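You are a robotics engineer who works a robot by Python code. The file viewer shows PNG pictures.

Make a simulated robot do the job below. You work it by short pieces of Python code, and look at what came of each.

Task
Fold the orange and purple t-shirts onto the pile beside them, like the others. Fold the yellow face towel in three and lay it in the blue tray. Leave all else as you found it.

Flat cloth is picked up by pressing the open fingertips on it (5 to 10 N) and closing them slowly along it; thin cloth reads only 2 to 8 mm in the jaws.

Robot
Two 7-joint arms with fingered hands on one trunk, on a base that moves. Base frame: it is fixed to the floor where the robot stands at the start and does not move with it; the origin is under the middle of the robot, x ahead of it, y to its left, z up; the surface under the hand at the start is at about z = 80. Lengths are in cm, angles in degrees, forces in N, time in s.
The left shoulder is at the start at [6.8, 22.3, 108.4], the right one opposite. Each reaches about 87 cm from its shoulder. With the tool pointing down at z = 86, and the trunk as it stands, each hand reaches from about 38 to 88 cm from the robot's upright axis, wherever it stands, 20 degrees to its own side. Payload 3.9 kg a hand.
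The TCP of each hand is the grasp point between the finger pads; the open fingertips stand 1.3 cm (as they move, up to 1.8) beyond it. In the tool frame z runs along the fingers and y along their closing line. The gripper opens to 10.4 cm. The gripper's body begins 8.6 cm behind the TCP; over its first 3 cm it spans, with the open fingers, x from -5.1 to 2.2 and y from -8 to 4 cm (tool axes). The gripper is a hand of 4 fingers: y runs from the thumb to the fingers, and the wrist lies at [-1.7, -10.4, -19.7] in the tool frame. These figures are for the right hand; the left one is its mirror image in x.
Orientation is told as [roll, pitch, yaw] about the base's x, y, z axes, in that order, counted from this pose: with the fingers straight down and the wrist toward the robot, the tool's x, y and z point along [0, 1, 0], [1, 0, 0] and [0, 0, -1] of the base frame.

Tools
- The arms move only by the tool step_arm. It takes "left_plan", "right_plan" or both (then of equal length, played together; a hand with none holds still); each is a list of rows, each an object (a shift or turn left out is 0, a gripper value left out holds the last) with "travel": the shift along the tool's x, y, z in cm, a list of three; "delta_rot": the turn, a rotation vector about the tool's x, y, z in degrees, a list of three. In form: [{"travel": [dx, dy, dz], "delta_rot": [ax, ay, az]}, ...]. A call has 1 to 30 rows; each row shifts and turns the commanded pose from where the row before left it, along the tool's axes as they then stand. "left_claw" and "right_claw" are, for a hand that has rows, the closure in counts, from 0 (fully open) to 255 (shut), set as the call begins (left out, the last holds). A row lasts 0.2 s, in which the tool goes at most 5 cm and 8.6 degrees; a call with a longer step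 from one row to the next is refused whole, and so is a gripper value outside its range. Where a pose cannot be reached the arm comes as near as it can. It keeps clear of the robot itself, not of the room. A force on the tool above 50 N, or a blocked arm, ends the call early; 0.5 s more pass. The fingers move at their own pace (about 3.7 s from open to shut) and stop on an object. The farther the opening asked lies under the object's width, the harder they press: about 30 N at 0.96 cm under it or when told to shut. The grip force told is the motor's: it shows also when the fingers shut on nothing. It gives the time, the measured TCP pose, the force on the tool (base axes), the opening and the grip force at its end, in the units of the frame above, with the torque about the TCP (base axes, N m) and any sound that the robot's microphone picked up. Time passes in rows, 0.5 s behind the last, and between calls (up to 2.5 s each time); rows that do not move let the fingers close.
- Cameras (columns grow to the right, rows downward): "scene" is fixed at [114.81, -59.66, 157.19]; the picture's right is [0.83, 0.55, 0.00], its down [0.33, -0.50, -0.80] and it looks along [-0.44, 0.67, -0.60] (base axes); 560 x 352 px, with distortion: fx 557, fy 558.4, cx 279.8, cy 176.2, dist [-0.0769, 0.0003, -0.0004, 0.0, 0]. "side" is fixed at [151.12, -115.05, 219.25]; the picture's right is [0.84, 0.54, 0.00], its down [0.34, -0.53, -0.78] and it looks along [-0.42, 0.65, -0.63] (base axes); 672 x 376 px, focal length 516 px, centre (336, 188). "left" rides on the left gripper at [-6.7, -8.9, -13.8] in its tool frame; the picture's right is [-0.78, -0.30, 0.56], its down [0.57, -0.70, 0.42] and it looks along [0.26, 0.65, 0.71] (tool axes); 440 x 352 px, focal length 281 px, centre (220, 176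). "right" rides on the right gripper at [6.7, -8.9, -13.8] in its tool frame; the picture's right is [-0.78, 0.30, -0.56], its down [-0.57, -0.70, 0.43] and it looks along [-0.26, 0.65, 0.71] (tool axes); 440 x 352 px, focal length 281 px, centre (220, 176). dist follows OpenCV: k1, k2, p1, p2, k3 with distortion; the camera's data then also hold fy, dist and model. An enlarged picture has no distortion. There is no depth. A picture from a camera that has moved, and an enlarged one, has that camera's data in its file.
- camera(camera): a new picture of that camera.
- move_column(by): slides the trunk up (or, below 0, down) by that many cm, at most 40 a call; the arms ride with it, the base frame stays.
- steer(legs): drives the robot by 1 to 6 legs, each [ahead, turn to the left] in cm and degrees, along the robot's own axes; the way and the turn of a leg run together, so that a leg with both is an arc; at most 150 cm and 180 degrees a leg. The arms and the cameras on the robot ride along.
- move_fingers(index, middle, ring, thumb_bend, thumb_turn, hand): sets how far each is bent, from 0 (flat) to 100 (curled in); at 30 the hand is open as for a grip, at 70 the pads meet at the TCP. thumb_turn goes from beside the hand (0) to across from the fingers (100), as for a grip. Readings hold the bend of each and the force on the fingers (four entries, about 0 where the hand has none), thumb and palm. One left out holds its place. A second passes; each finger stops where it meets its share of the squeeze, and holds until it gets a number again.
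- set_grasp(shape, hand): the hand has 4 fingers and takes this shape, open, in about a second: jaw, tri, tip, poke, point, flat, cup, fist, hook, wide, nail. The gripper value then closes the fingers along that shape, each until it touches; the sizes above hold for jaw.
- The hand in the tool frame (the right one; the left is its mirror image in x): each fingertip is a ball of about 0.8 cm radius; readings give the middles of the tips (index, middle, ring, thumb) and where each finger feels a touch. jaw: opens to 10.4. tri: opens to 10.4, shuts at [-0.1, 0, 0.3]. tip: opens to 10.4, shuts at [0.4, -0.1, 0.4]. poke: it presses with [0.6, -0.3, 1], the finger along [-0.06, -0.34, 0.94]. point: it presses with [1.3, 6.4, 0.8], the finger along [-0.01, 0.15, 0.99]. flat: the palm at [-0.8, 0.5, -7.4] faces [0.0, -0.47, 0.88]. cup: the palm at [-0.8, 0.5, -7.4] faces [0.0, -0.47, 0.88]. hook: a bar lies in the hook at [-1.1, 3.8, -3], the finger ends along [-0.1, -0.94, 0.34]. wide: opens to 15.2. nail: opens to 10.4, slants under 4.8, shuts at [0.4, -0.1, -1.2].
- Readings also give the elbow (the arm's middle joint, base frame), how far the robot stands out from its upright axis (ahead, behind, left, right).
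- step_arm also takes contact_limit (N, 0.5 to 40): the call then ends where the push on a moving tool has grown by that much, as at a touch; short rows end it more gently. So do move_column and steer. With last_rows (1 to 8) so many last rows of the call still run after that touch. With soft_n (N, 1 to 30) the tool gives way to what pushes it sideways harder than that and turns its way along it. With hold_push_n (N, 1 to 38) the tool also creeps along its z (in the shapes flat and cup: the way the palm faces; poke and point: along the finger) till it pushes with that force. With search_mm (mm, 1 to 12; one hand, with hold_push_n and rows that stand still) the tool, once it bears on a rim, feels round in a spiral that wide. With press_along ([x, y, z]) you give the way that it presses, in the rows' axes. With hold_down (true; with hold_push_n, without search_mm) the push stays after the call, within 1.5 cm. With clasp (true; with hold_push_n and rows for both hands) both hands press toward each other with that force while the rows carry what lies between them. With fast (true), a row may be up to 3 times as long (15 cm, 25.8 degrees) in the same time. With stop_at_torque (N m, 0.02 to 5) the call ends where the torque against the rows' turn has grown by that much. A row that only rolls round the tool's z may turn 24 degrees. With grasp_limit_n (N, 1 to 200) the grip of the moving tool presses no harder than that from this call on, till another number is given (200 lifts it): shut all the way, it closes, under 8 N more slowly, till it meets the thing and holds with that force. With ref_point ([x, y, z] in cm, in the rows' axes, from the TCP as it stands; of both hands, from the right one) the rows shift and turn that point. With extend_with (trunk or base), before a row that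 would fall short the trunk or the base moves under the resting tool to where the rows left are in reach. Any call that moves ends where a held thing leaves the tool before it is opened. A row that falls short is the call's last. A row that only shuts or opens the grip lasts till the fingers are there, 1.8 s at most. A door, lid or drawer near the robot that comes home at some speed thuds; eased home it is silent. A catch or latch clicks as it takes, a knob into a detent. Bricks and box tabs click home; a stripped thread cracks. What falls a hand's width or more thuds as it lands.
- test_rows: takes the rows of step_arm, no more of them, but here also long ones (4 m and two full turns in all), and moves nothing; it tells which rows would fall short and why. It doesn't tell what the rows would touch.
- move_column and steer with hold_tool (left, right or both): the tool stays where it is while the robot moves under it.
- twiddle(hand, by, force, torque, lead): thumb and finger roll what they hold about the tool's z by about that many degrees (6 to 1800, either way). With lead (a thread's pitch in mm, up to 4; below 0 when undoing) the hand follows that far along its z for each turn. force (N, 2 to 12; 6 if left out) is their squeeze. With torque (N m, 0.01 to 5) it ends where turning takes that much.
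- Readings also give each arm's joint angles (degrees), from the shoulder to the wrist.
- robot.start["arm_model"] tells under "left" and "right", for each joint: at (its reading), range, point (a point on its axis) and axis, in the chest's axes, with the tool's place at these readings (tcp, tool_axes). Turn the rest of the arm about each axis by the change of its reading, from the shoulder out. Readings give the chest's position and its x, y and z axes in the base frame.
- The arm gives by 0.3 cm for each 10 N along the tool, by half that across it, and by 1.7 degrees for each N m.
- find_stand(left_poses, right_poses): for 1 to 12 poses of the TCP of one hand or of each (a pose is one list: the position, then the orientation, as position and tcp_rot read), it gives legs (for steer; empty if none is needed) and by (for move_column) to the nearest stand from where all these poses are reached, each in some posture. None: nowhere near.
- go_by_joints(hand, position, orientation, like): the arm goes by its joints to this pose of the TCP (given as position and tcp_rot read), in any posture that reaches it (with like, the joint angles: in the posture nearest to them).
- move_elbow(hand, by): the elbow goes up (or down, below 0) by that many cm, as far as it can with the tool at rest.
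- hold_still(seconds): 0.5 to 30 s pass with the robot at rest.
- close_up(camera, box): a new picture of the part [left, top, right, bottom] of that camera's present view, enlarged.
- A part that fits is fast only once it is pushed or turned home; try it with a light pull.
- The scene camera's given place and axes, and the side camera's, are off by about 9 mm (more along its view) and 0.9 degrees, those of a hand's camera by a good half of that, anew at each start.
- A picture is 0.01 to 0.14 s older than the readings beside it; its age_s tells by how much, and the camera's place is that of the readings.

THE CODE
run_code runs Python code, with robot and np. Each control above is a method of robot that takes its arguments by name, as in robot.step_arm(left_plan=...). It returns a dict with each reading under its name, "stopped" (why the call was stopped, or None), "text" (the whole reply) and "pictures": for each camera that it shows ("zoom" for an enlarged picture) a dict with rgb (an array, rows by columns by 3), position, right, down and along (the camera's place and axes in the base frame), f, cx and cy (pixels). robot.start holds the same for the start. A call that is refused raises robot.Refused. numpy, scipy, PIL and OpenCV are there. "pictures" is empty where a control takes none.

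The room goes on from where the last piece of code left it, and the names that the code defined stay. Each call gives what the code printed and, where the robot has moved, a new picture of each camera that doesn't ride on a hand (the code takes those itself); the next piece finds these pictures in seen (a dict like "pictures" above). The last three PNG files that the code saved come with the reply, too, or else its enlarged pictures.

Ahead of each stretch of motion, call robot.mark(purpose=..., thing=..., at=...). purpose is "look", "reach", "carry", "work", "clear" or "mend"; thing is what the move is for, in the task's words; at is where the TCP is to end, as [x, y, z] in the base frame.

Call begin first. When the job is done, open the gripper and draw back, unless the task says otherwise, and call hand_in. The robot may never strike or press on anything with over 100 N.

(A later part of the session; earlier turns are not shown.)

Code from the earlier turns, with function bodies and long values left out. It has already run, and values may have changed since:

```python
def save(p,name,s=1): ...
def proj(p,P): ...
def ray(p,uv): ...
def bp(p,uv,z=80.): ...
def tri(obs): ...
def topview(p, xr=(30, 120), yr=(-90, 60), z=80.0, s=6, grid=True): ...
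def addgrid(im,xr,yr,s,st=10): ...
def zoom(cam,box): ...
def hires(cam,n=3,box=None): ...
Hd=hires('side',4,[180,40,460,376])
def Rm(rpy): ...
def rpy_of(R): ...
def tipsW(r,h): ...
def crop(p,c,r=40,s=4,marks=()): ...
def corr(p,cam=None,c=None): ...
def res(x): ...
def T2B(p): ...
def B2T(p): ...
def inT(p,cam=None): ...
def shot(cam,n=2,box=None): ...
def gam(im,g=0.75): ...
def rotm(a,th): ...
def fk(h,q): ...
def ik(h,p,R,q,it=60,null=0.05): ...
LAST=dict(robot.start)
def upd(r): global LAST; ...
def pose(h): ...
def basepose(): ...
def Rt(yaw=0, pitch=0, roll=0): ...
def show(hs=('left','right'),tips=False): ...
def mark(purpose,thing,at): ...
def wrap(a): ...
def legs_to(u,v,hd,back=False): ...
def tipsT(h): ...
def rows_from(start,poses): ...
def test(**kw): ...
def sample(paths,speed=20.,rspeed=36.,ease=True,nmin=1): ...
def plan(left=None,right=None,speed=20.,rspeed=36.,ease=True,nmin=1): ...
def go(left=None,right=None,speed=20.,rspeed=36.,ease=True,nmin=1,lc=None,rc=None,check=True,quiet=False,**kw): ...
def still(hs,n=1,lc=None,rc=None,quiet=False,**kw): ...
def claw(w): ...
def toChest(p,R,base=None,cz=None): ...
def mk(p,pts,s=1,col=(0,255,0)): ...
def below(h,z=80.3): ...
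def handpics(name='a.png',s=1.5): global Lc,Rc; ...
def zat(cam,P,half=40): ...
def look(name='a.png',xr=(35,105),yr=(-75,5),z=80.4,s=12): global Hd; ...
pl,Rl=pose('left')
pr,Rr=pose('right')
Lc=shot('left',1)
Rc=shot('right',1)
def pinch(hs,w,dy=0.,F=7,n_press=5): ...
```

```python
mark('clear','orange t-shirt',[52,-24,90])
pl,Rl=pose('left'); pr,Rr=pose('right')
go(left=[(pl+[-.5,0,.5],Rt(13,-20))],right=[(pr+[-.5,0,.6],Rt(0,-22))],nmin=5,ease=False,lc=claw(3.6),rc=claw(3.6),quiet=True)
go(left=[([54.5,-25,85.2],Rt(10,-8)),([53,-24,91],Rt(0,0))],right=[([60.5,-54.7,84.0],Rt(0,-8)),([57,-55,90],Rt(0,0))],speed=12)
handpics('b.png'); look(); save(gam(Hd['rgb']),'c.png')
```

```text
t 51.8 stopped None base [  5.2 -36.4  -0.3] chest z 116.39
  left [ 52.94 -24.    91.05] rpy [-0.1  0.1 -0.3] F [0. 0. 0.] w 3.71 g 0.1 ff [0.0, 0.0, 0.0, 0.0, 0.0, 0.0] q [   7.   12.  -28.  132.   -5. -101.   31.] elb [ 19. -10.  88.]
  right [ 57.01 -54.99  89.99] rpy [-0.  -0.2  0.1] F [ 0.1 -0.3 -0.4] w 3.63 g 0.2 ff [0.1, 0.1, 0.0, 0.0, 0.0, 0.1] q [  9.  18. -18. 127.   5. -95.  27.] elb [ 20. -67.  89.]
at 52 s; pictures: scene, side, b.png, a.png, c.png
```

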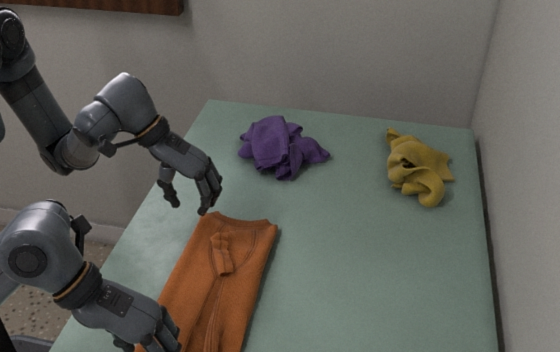

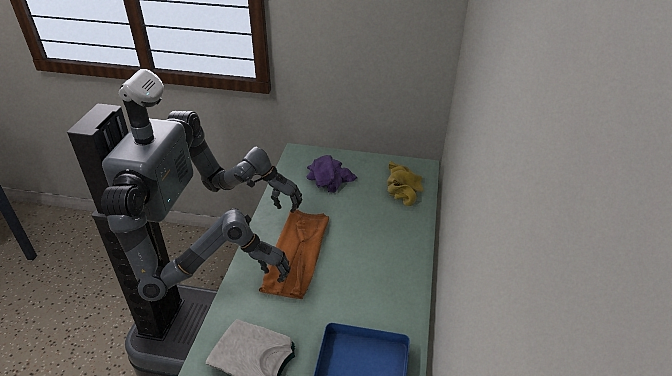

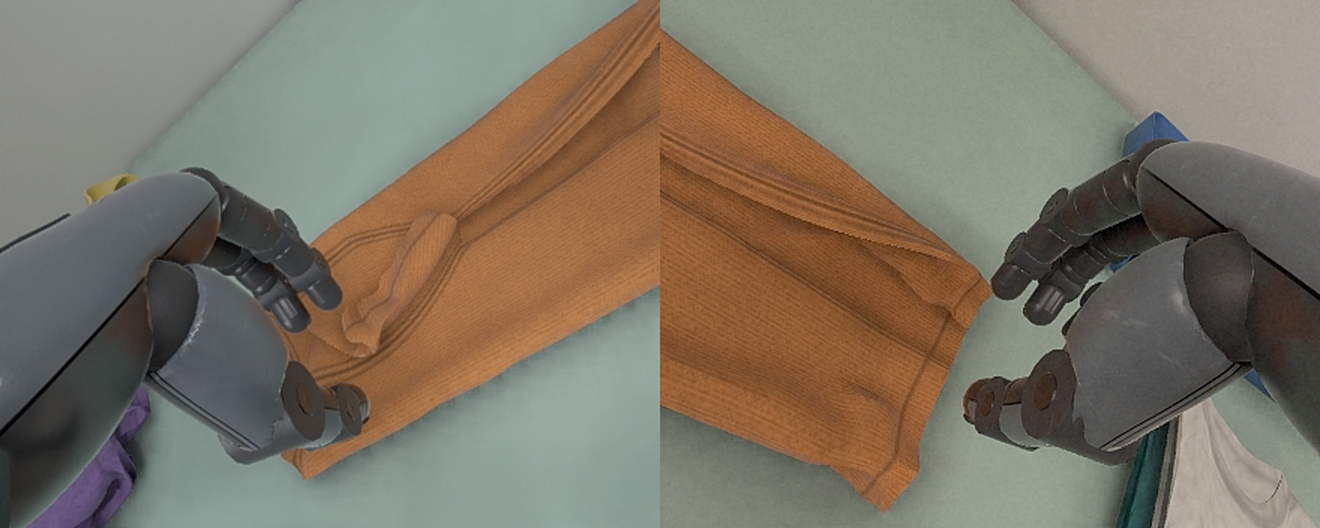

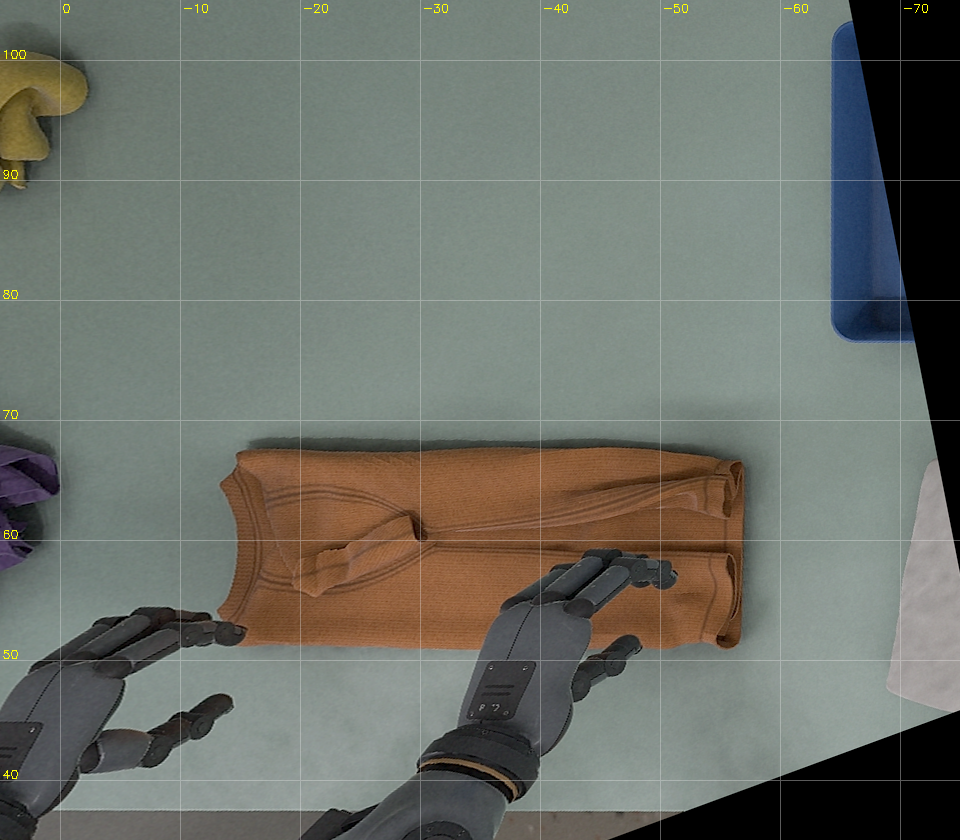

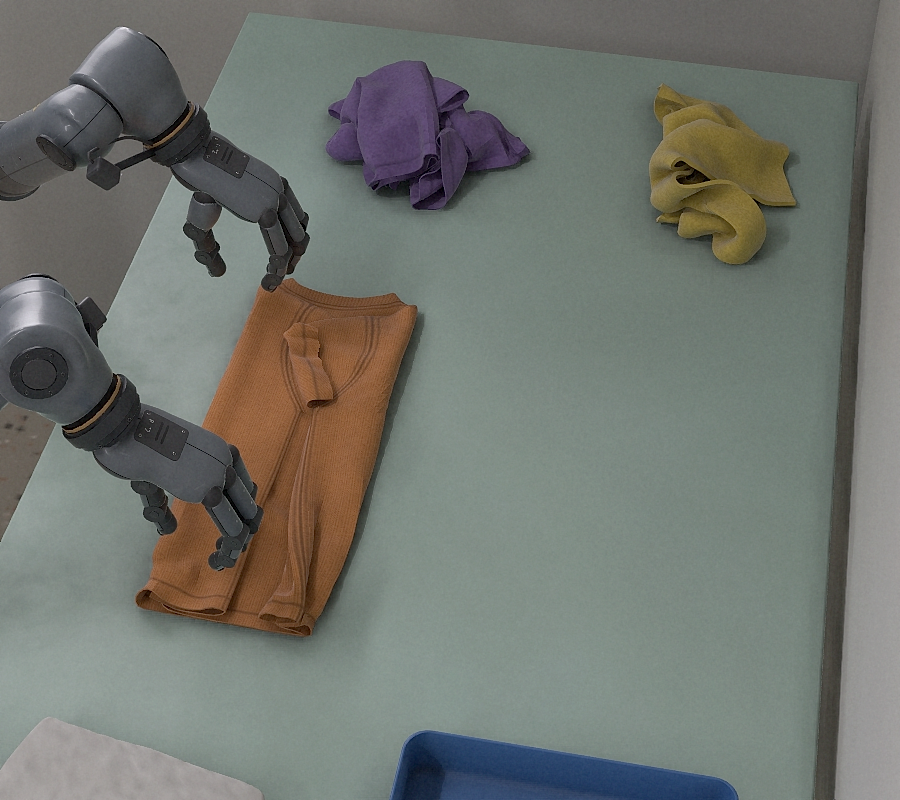

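```python
test(left=[([59,-45,92],Rt(-70)),([59,-53.1,82],Rt(-90)),([59,-36,95],Rt(-90,-12)),([59,-20.5,84.5],Rt(-90,-25))],right=[([54,-68,95],Rt(0)),([54,-74,97],Rt(-10)),([54,-74,97],Rt(-10)),([54,-74,97],Rt(-10))])
test(right=[([59,-45,92],Rt(-60)),([59,-35,82],Rt(-90))])
for h,p,R in [('left',[59,-53.1,82],Rt(-90)),('left',[59,-20.5,84.5],Rt(-90,-25)),('right',[59,-35,82],Rt(-90))]:
    q,e,er,Ps=ik(h,*toChest(p,R),LAST[h+'_joint angles'],150); print(h,np.round(q),round(e,1),round(er,1),Ps[3]+[5.2,-36.4,116.4])
```

```text
every row is in reach
left fingertips at the last pose, as now bent (base frame): [[62.5, 0.3, 85.2], [64.4, 1.0, 85.2], [66.3, 1.9, 85.5], [61.6, 5.1, 83.1]]
right fingertips at the last pose, as now bent (base frame): [[80.0, -47.2, 96.6], [80.5, -49.1, 96.6], [80.9, -51.2, 97.0], [75.0, -49.1, 96.7]]
right hand would fall short: row 2 (row 2: the arm would meet the other arm; short by 5.5 cm and 12.0 degrees; the last pose is in reach with the trunk moved by -5.0 cm; with extend_with the robot looks for a place from which the rows are in reach)
right fingertips at the last pose, as now bent (base frame): [[69.6, -12.6, 81.6], [67.7, -13.4, 81.6], [65.8, -14.1, 82.0], [66.7, -8.0, 81.7]]
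left [ 62.  16. -65.  77.  78. -56. -26.] 0.0 0.0 [ 40.06 -13.95 104.58]
left [ 23.  44. -16.  92. 106. -78. -70.] 0.0 0.0 [25.87  4.25 98.13]
right [  40.  -22.  -22.   55.  -32. -114.  122.] 3.4 5.1 [ 29.49 -44.7   96.94]
at 52 s; pictures: scene, side
```

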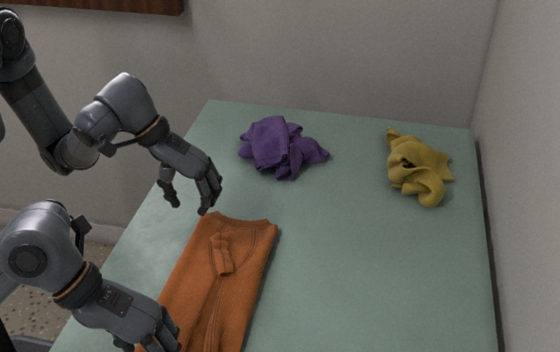

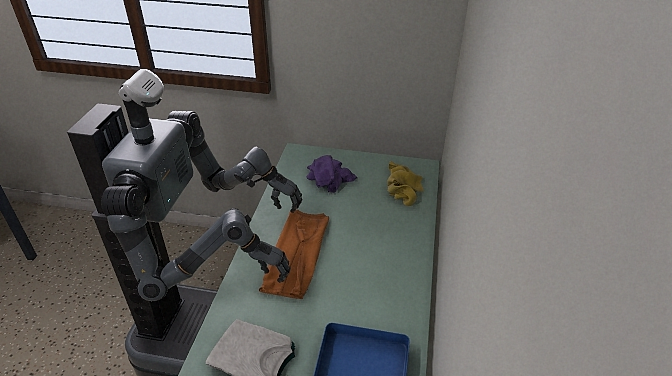

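```python
mark('reach','orange t-shirt',[59.1,-53.1,82])
go(left=[([57,-40,92],Rt(-50)),([59.1,-52,87.5],Rt(-86)),([59.1,-53.1,83.6],Rt(-90))],right=[([53,-74,99],Rt(0)),([50,-85,103],Rt(-8)),([50,-87,104],Rt(-10))],lc=claw(4.5))
Lc=shot('left',1); Rc=shot('right',2); RP=Rc
save(np.hstack([mk(Lc,below('left',80.8),2),gam(Rc['rgb'])]),'b.png')
save(gam(topview(Rc,xr=(35,110),yr=(-115,-55),s=12,z=84.5)),'a.png')
```

```text
t 55.7 stopped None base [  5.2 -36.4  -0.3] chest z 116.38
  left [ 59.18 -53.05  83.62] rpy [ -0.1   0.1 -89.7] F [-0.  -0.1  0. ] w 4.45 g 0.0 ff [0.1, 0.1, 0.0, 0.0, 0.1, 0.1] q [ 54.  11. -52.  78.  67. -67. -28.] elb [ 38. -16. 101.]
  right [ 49.99 -87.05 103.95] rpy [  0.    0.3 -10.1] F [ 0.1  0.2 -0.2] w 3.63 g 0.0 ff [0.0, 0.0, 0.0, 0.0, 0.0, 0.0] q [   1.   49.   35.  124.   52. -102.   13.] elb [ 15. -82.  99.]
at 56 s; pictures: scene, side, b.png, a.png
```

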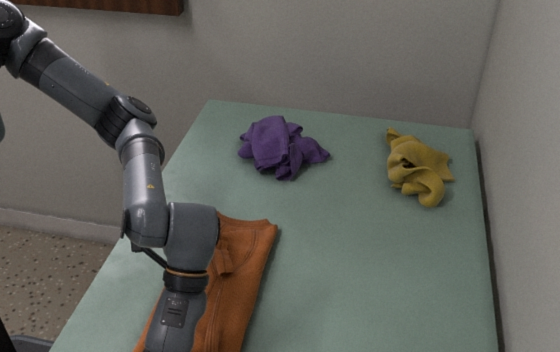

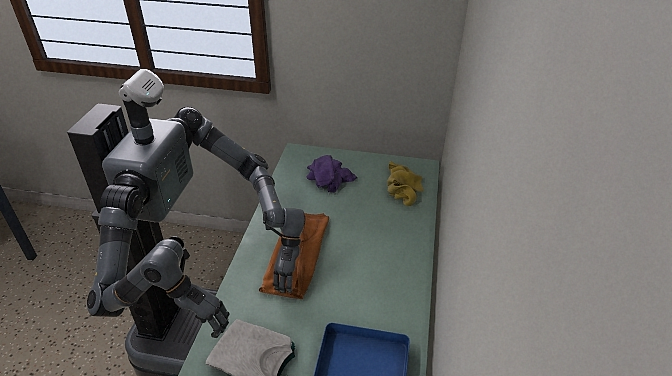

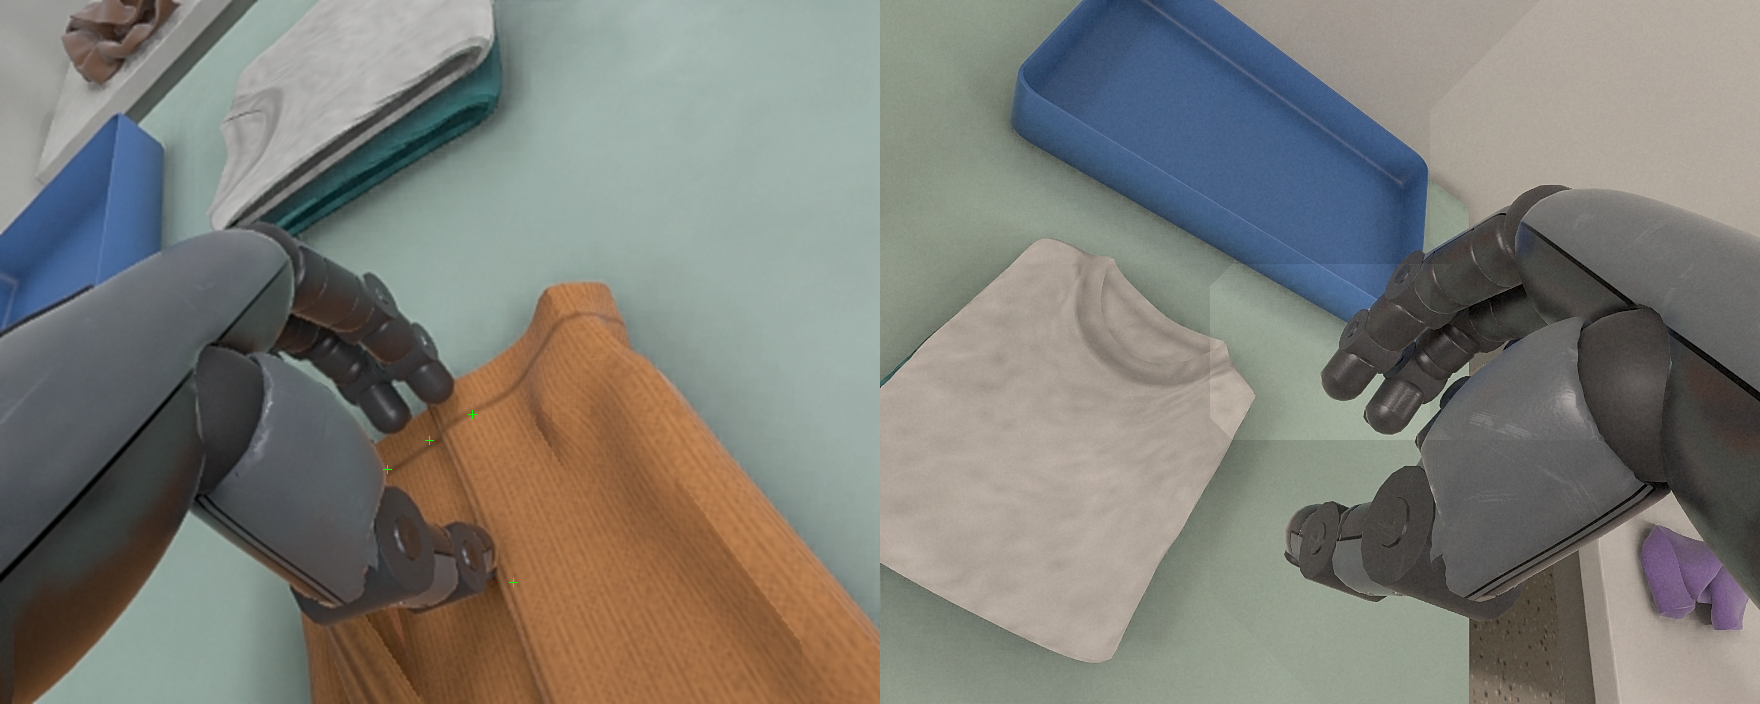

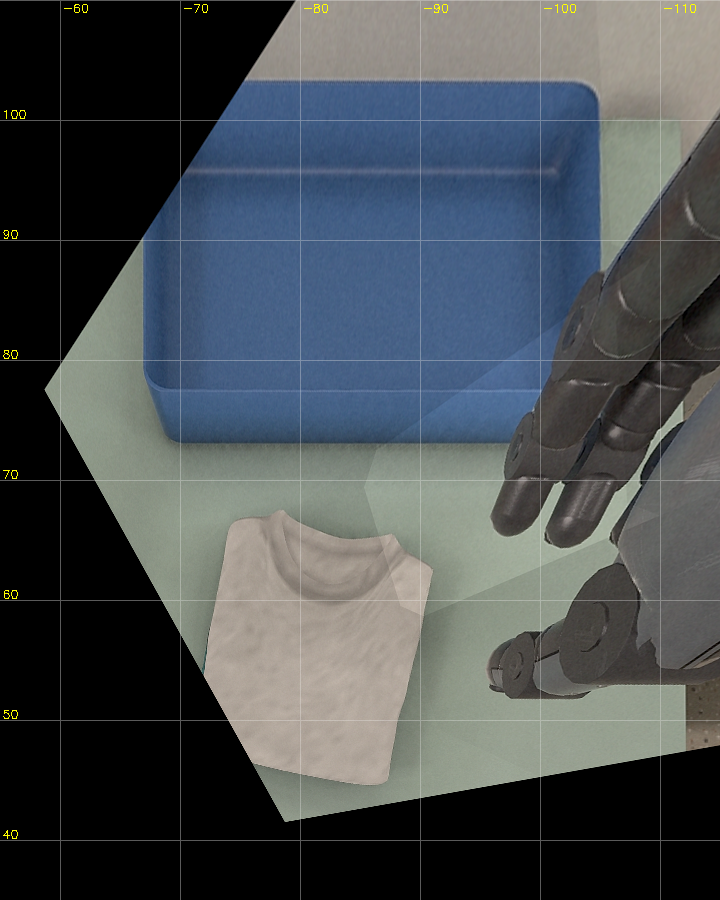

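```python
go(left=[([58.9,-53.3,82.2],Rt(-90))],speed=8,quiet=True)
pinch(('left',),4.5,dy=-1.8)
mark('work','orange t-shirt',[58.9,-20.5,84.5])
go(left=[([58.9,-49.5,87.5],Rt(-90,-3)),([58.9,-45,92],Rt(-90,-7))],speed=12)
handpics('b.png'); look(); save(gam(Hd['rgb']),'c.png')
```

```text
left pressed [ 58.89 -53.45  82.01] [0.3 1.5 7.5]
t 60.6 stopped None base [  5.2 -36.4  -0.3] chest z 116.38
  left [ 58.86 -51.73  82.1 ] rpy [  0.5  -0.6 -90.2] F [-0.5 -0.9  6.2] w 0.0 g 29.5 ff [0.1, 0.0, 0.0, 0.0, 0.1, 0.0] q [ 52.  13. -52.  80.  66. -66. -30.] elb [ 38. -14. 100.]
     tips [[-0.74, 0.98, 0.37], [1.04, 0.44, 0.51], [2.88, -0.04, 0.04], [0.1, -0.97, 0.4]] [68.0, 70.0, 72.0, 70.0, 100.0]
t 63.1 stopped None base [  5.2 -36.4  -0.3] chest z 116.37
  left [ 59.01 -44.96  91.6 ] rpy [ -0.5  -6.3 -89.8] F [0.  0.3 0. ] w 0.0 g 29.9 ff [0.0, 0.1, 0.0, 0.1, 0.1, 0.0] q [ 49.  25. -41.  97.  75. -74. -28.] elb [ 37.  -8. 101.]
at 63 s; pictures: scene, side, b.png, a.png, c.png
```

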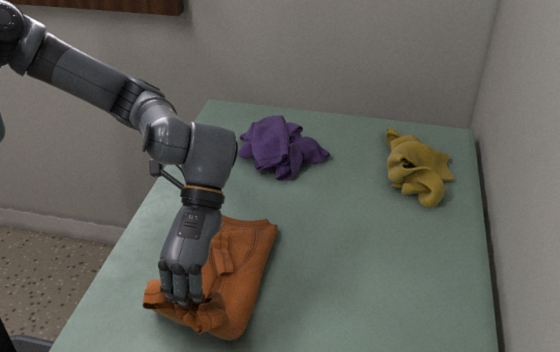

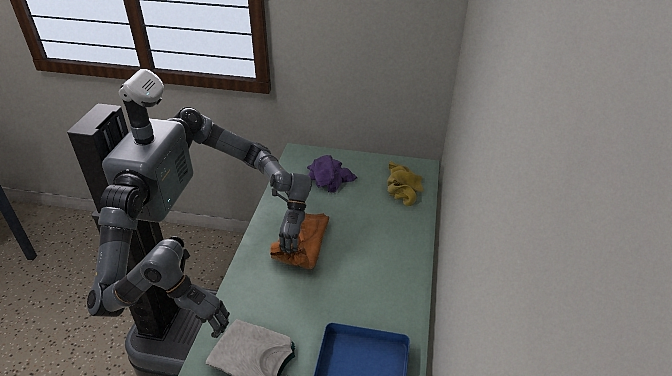

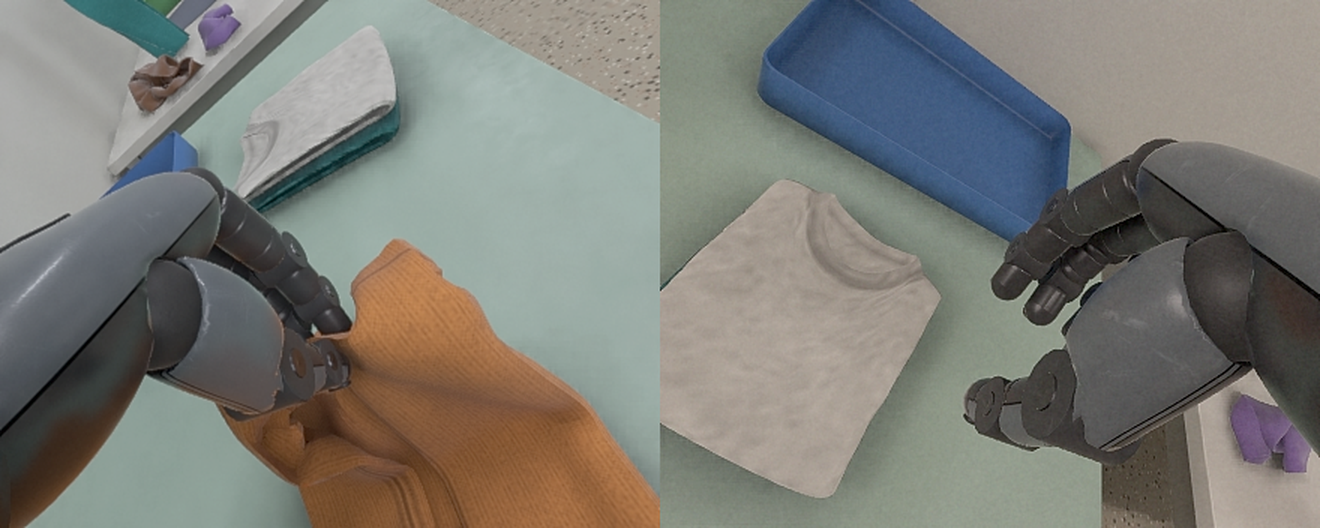

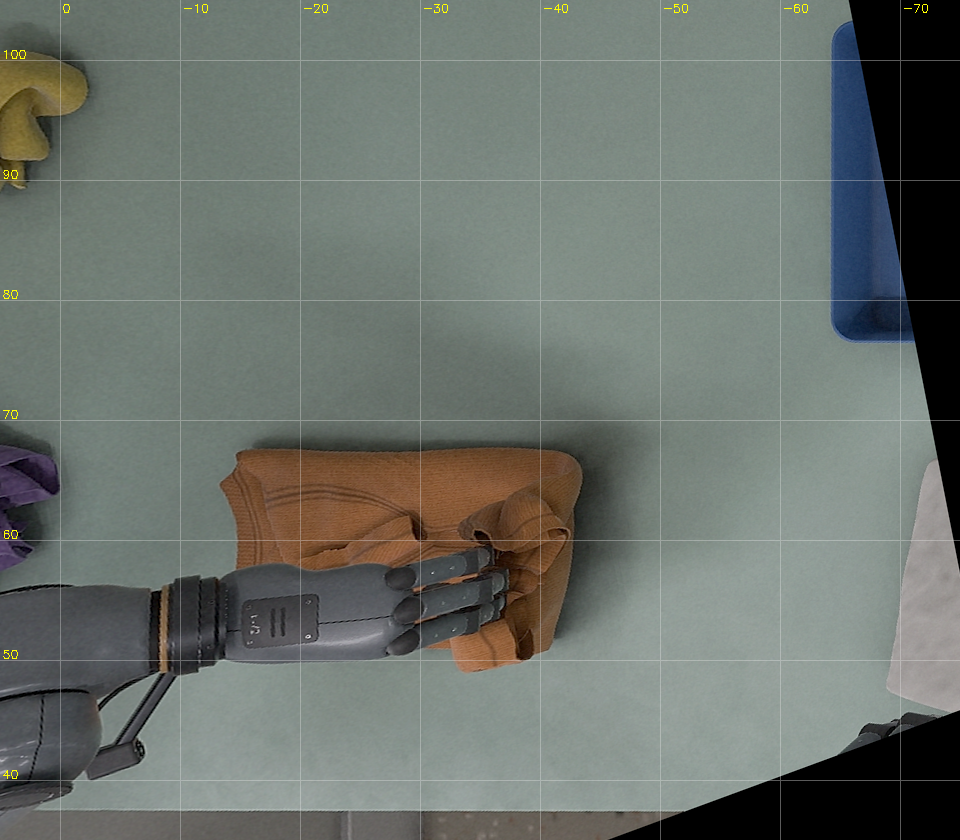

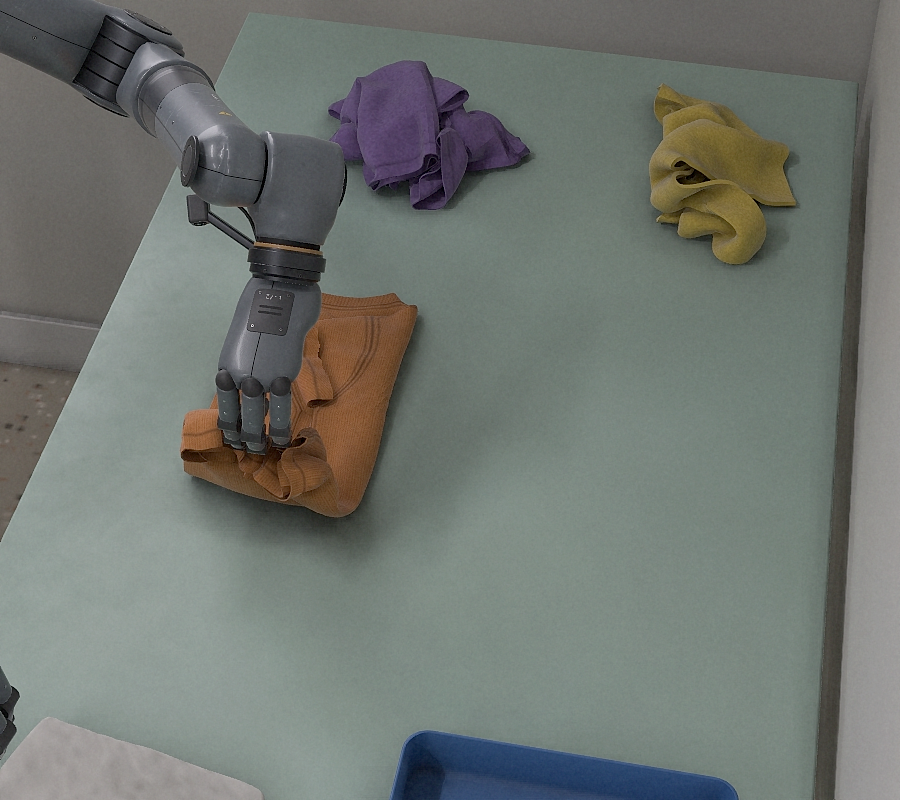

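```python
go(left=[([59,-36.5,95],Rt(-90,-13)),([59,-27,92],Rt(-90,-20)),([59,-20.8,85.3],Rt(-90,-27))],speed=13)
handpics('b.png'); look(); save(gam(zat('scene',[59,-26,82],90)['rgb']),'c.png',2)
```

```text
t 66.0 stopped None base [  5.2 -36.4  -0.3] chest z 116.37
  left [ 59.11 -20.84  85.24] rpy [  0.  -27.1 -90.1] F [0.1 0.9 0.6] w 0.0 g 30.2 ff [0.0, 0.0, 0.1, 0.1, 0.0, 0.1] q [ 22.  40. -12.  92. 105. -82. -70.] elb [26.  3. 97.]
at 66 s; pictures: scene, side, b.png, a.png, c.png
```

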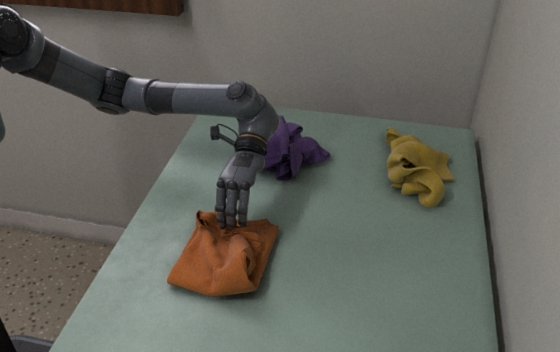

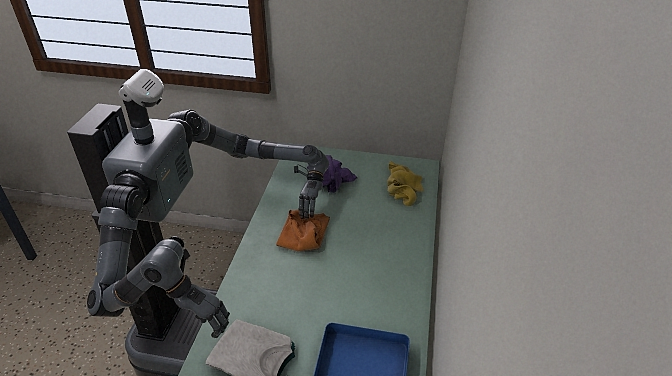

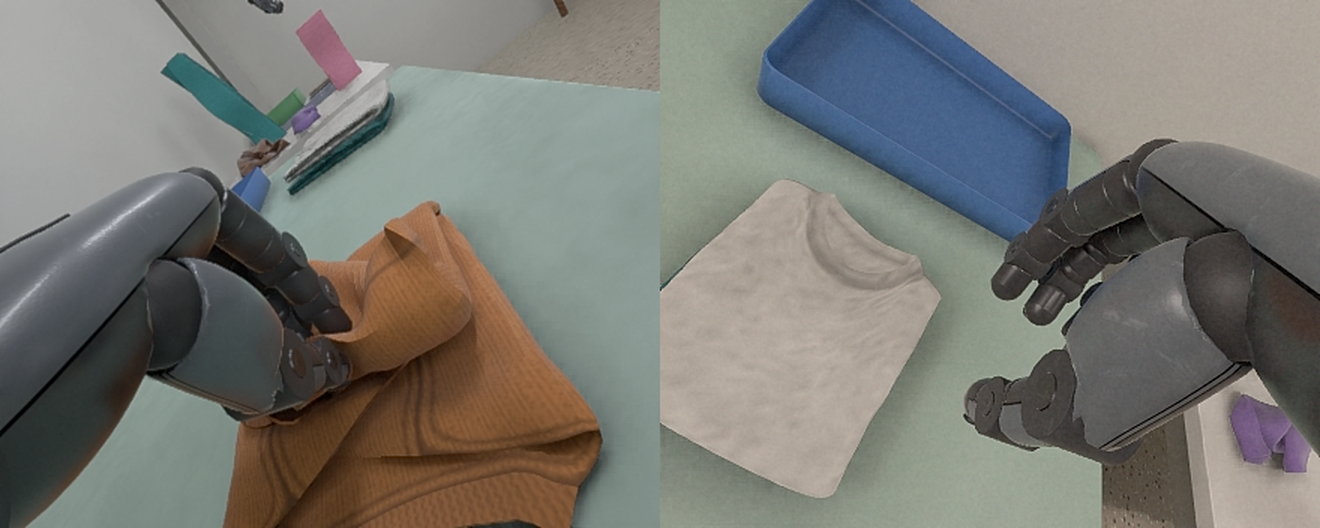

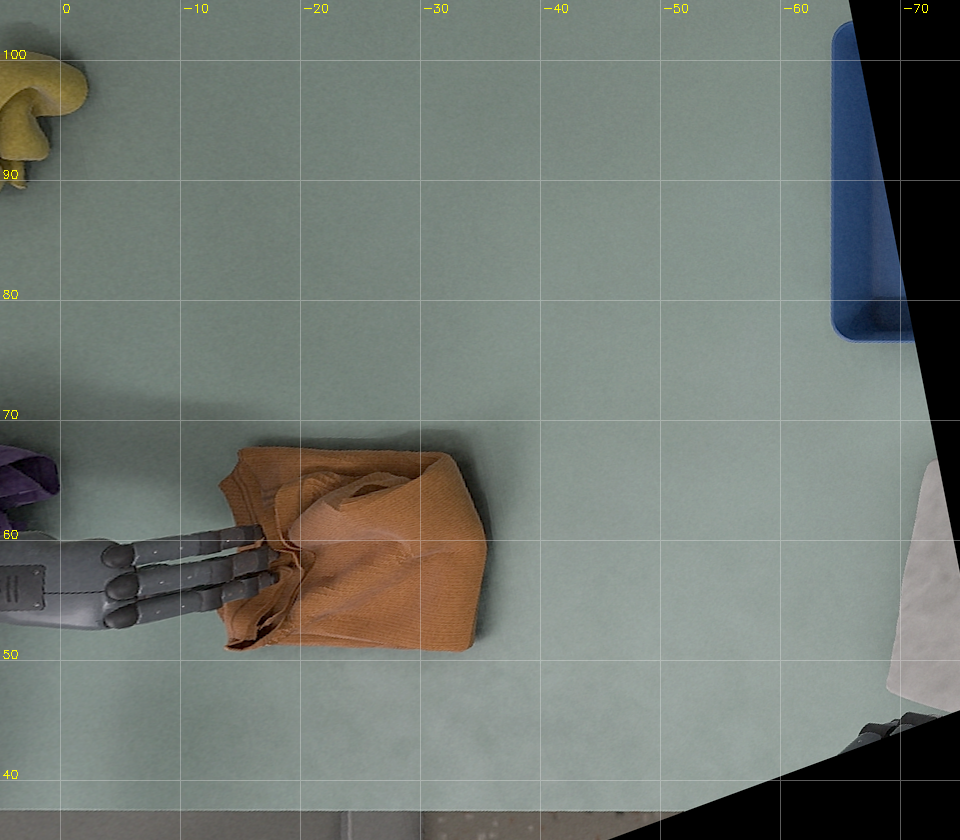

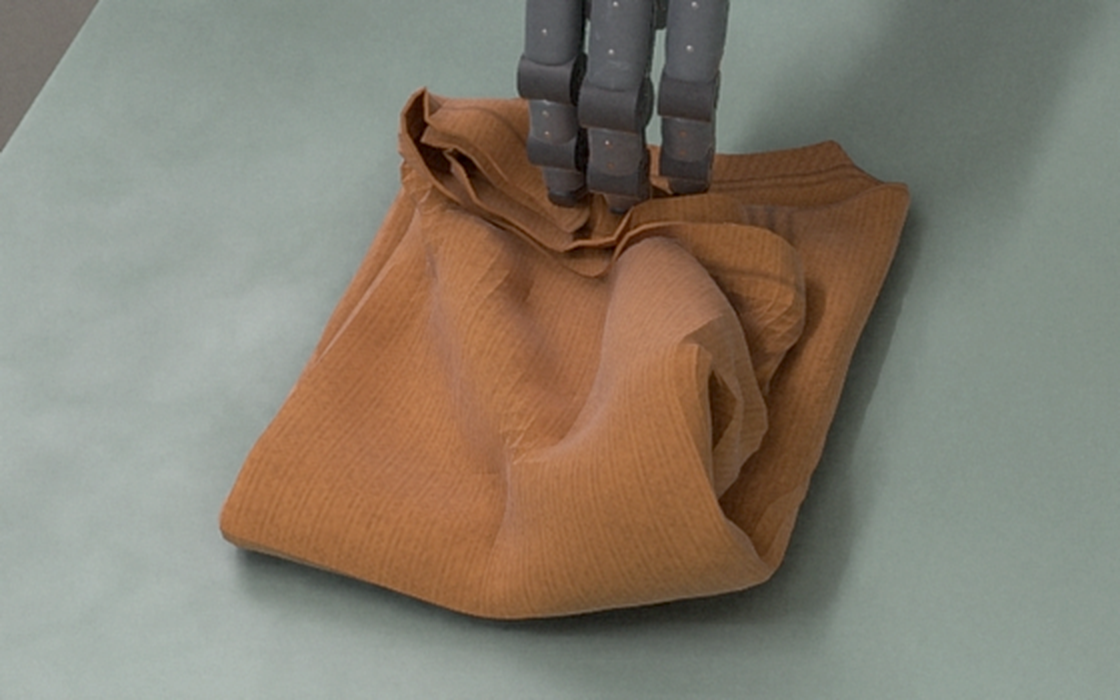

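```python
Z1=zat('side',[60,-26,82],40); save(gam(Z1['rgb']),'a.png',2)
Lc=shot('left',2); save(gam(Lc['rgb']),'b.png',1.3)
```

```text
at 66 s; pictures: a.png, b.png
```

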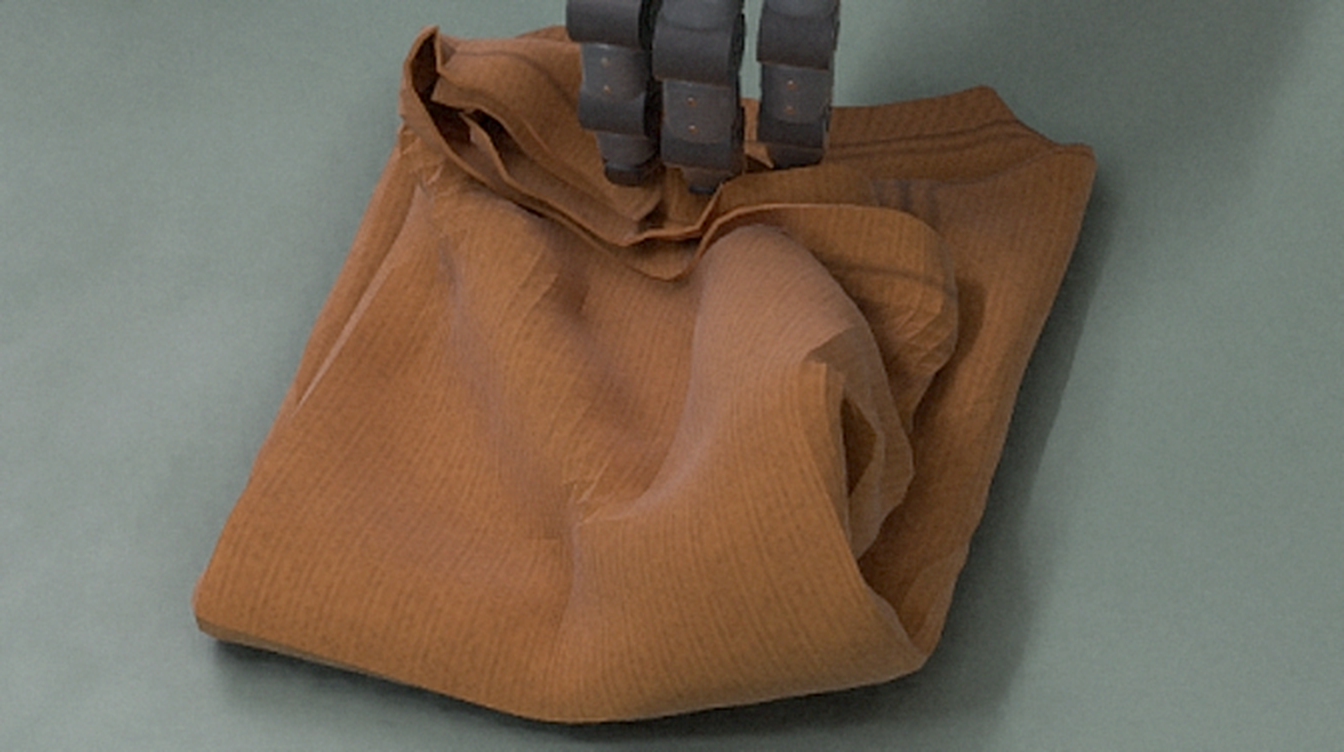

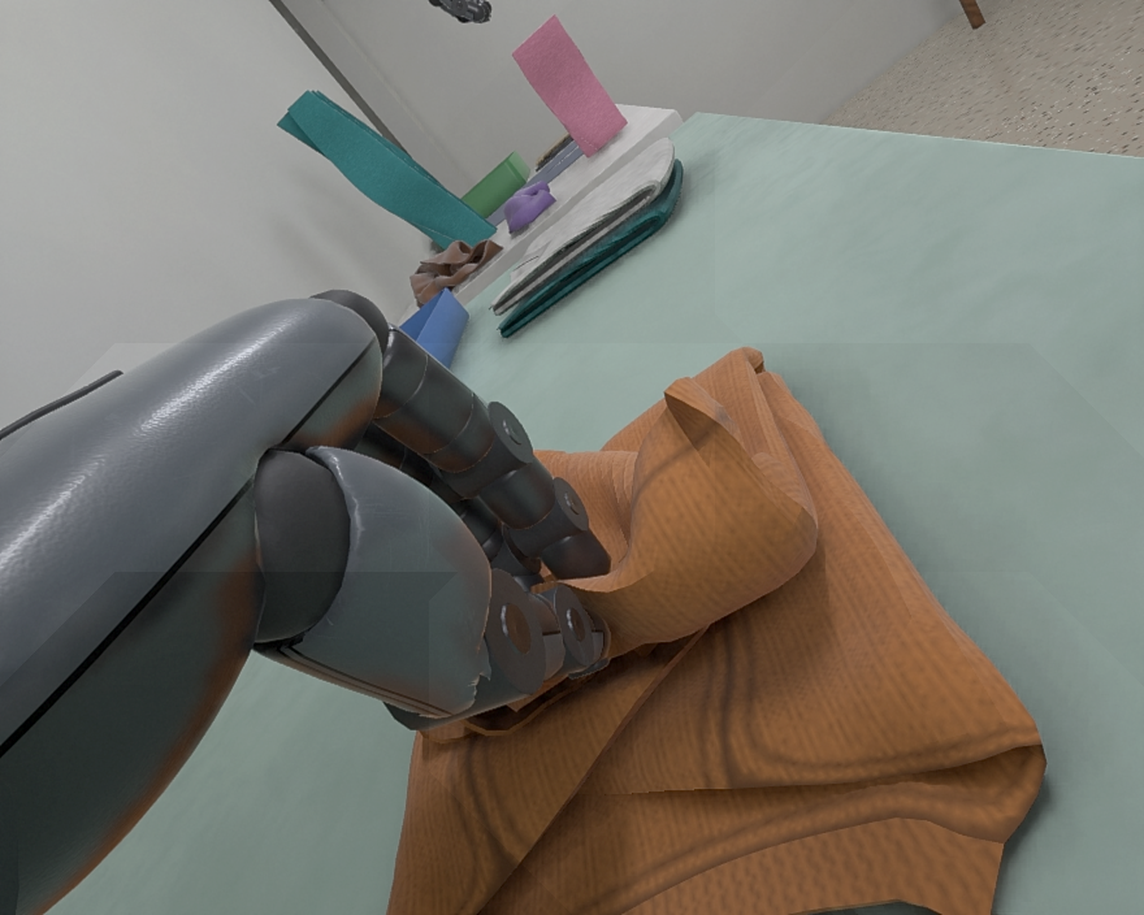

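```python
mark('clear','orange t-shirt',[61,-13,91])
pl,Rl=pose('left')
go(left=[([59.1,-20.2,84.9],Rt(-90,-12))],nmin=5,ease=False,lc=claw(3.2),quiet=True)
go(left=[([59.1,-15.5,84.6],Rt(-90,-2)),([61,-13,92],Rt(-90,0))],speed=10)
Lc=shot('left',2); save(gam(Lc['rgb']),'b.png',1.3); look(xr=(42,76),yr=(-45,-5),s=24,z=81.5); Z1=zat('scene',[59,-26,82],90); save(gam(Z1['rgb']),'c.png',2)
```

```text
t 69.9 stopped None base [  5.2 -36.4  -0.3] chest z 116.37
  left [ 60.97 -13.    91.93] rpy [ -0.2  -0.2 -90. ] F [0.1 0.3 0.2] w 3.26 g 0.0 ff [0.1, 0.1, 0.0, 0.0, 0.0, 0.1] q [ 34.  52. -16.  97.  94. -92. -56.] elb [ 29.   6. 104.]
at 70 s; pictures: scene, side, b.png, a.png, c.png
```

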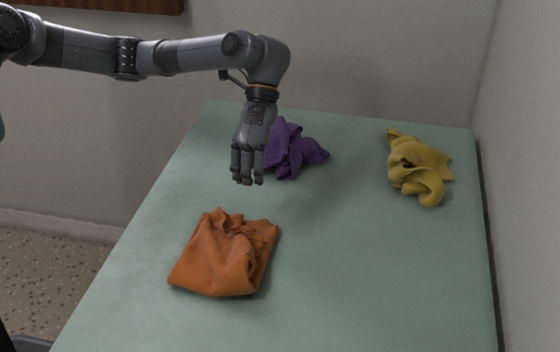

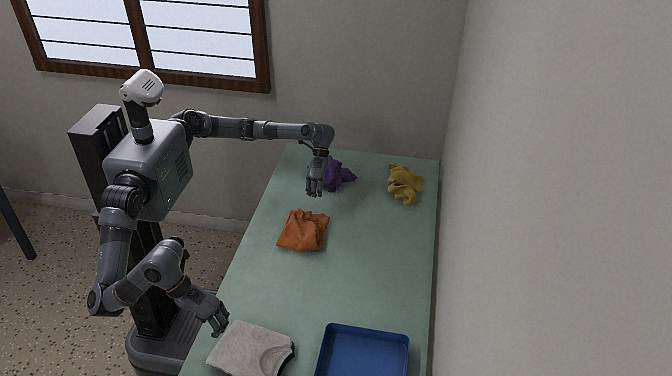

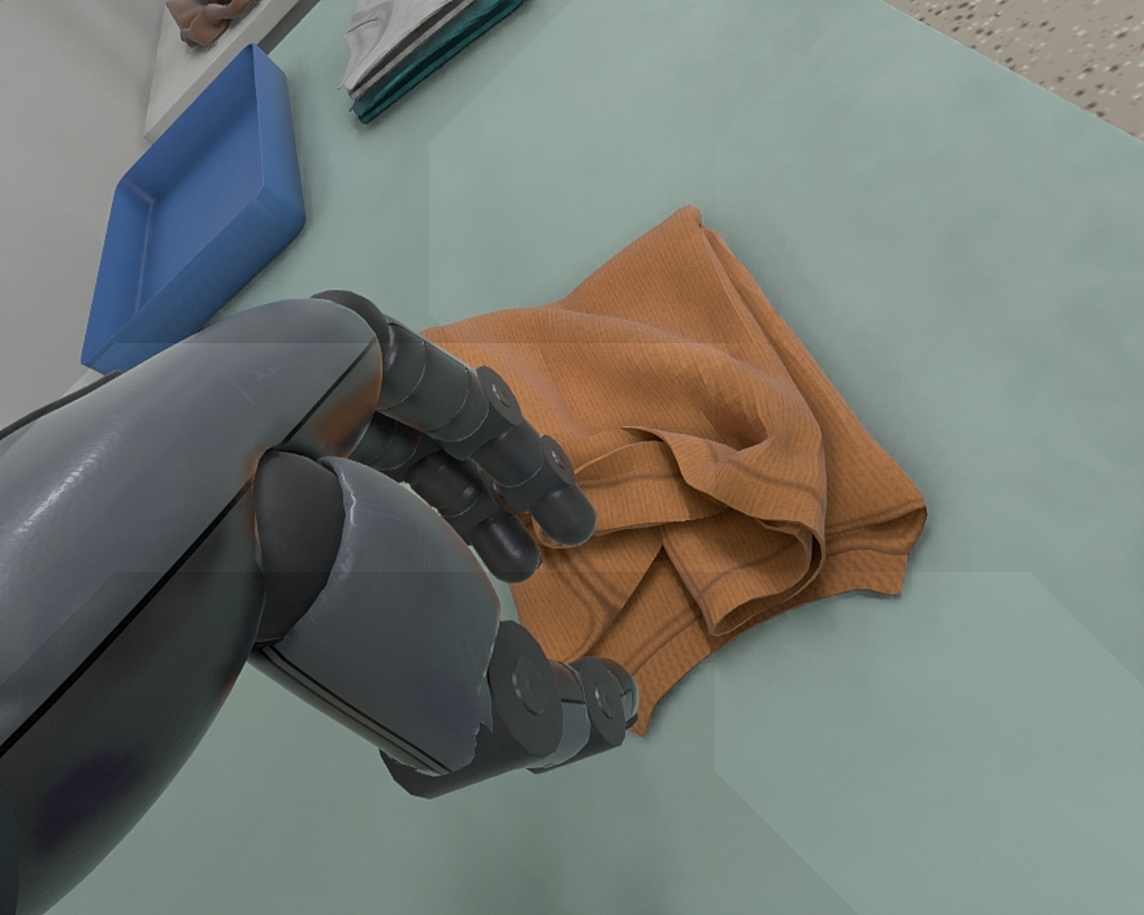

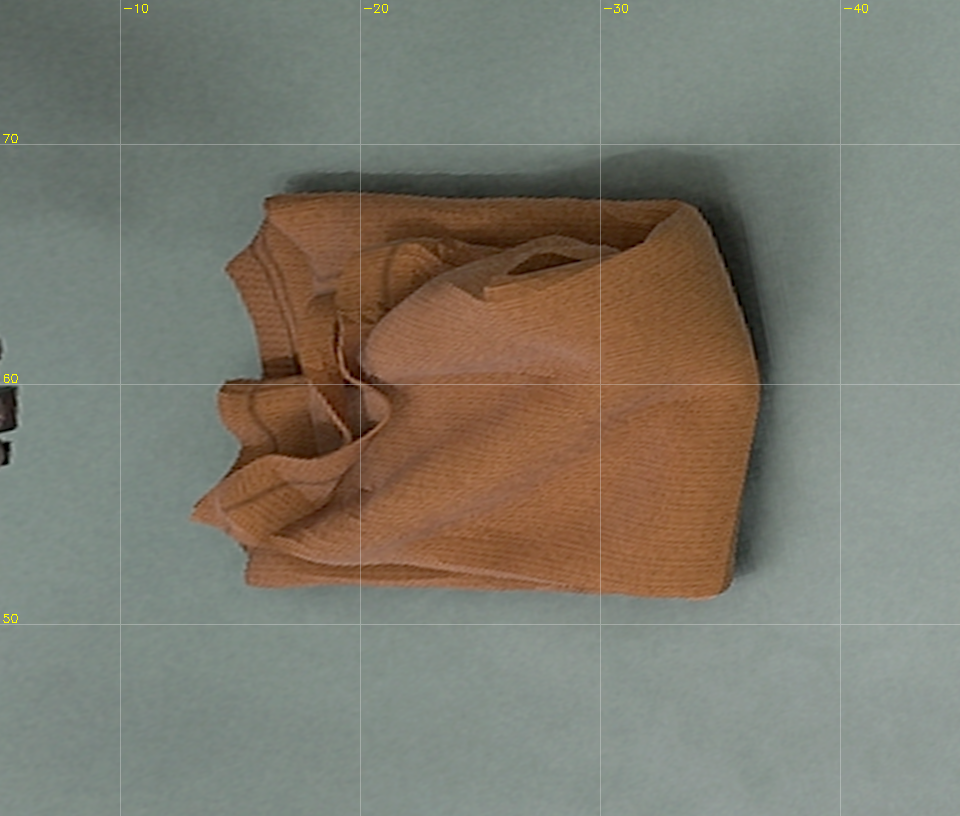

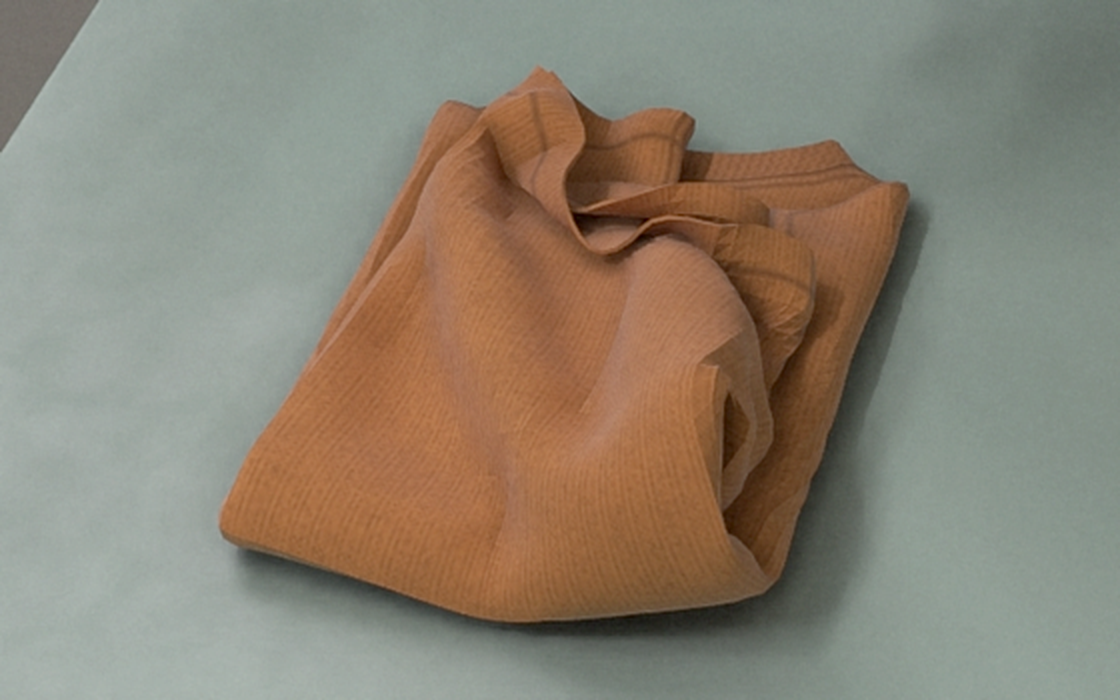

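```python
mark('mend','orange t-shirt',[64.5,-20,84])
L_prev=Lc
go(left=[([66,-16,90.5],Rt(-100,0))],speed=10)
Lc=shot('left',3); save(gam(Lc['rgb']),'b.png',1); Z1=zat('scene',[59,-26,82],90); save(gam(Z1['rgb']),'c.png',2)
```

```text
t 71.4 stopped None base [  5.2 -36.4  -0.3] chest z 116.37
  left [ 65.99 -16.02  90.47] rpy [   0.    -0.2 -100.1] F [-0.  -0.1  0. ] w 3.26 g 0.0 ff [0.1, 0.0, 0.0, 0.0, 0.0, 0.0] q [ 47.  43. -24.  78.  92. -96. -69.] elb [ 35.   1. 105.]
at 71 s; pictures: scene, side, b.png, c.png
```

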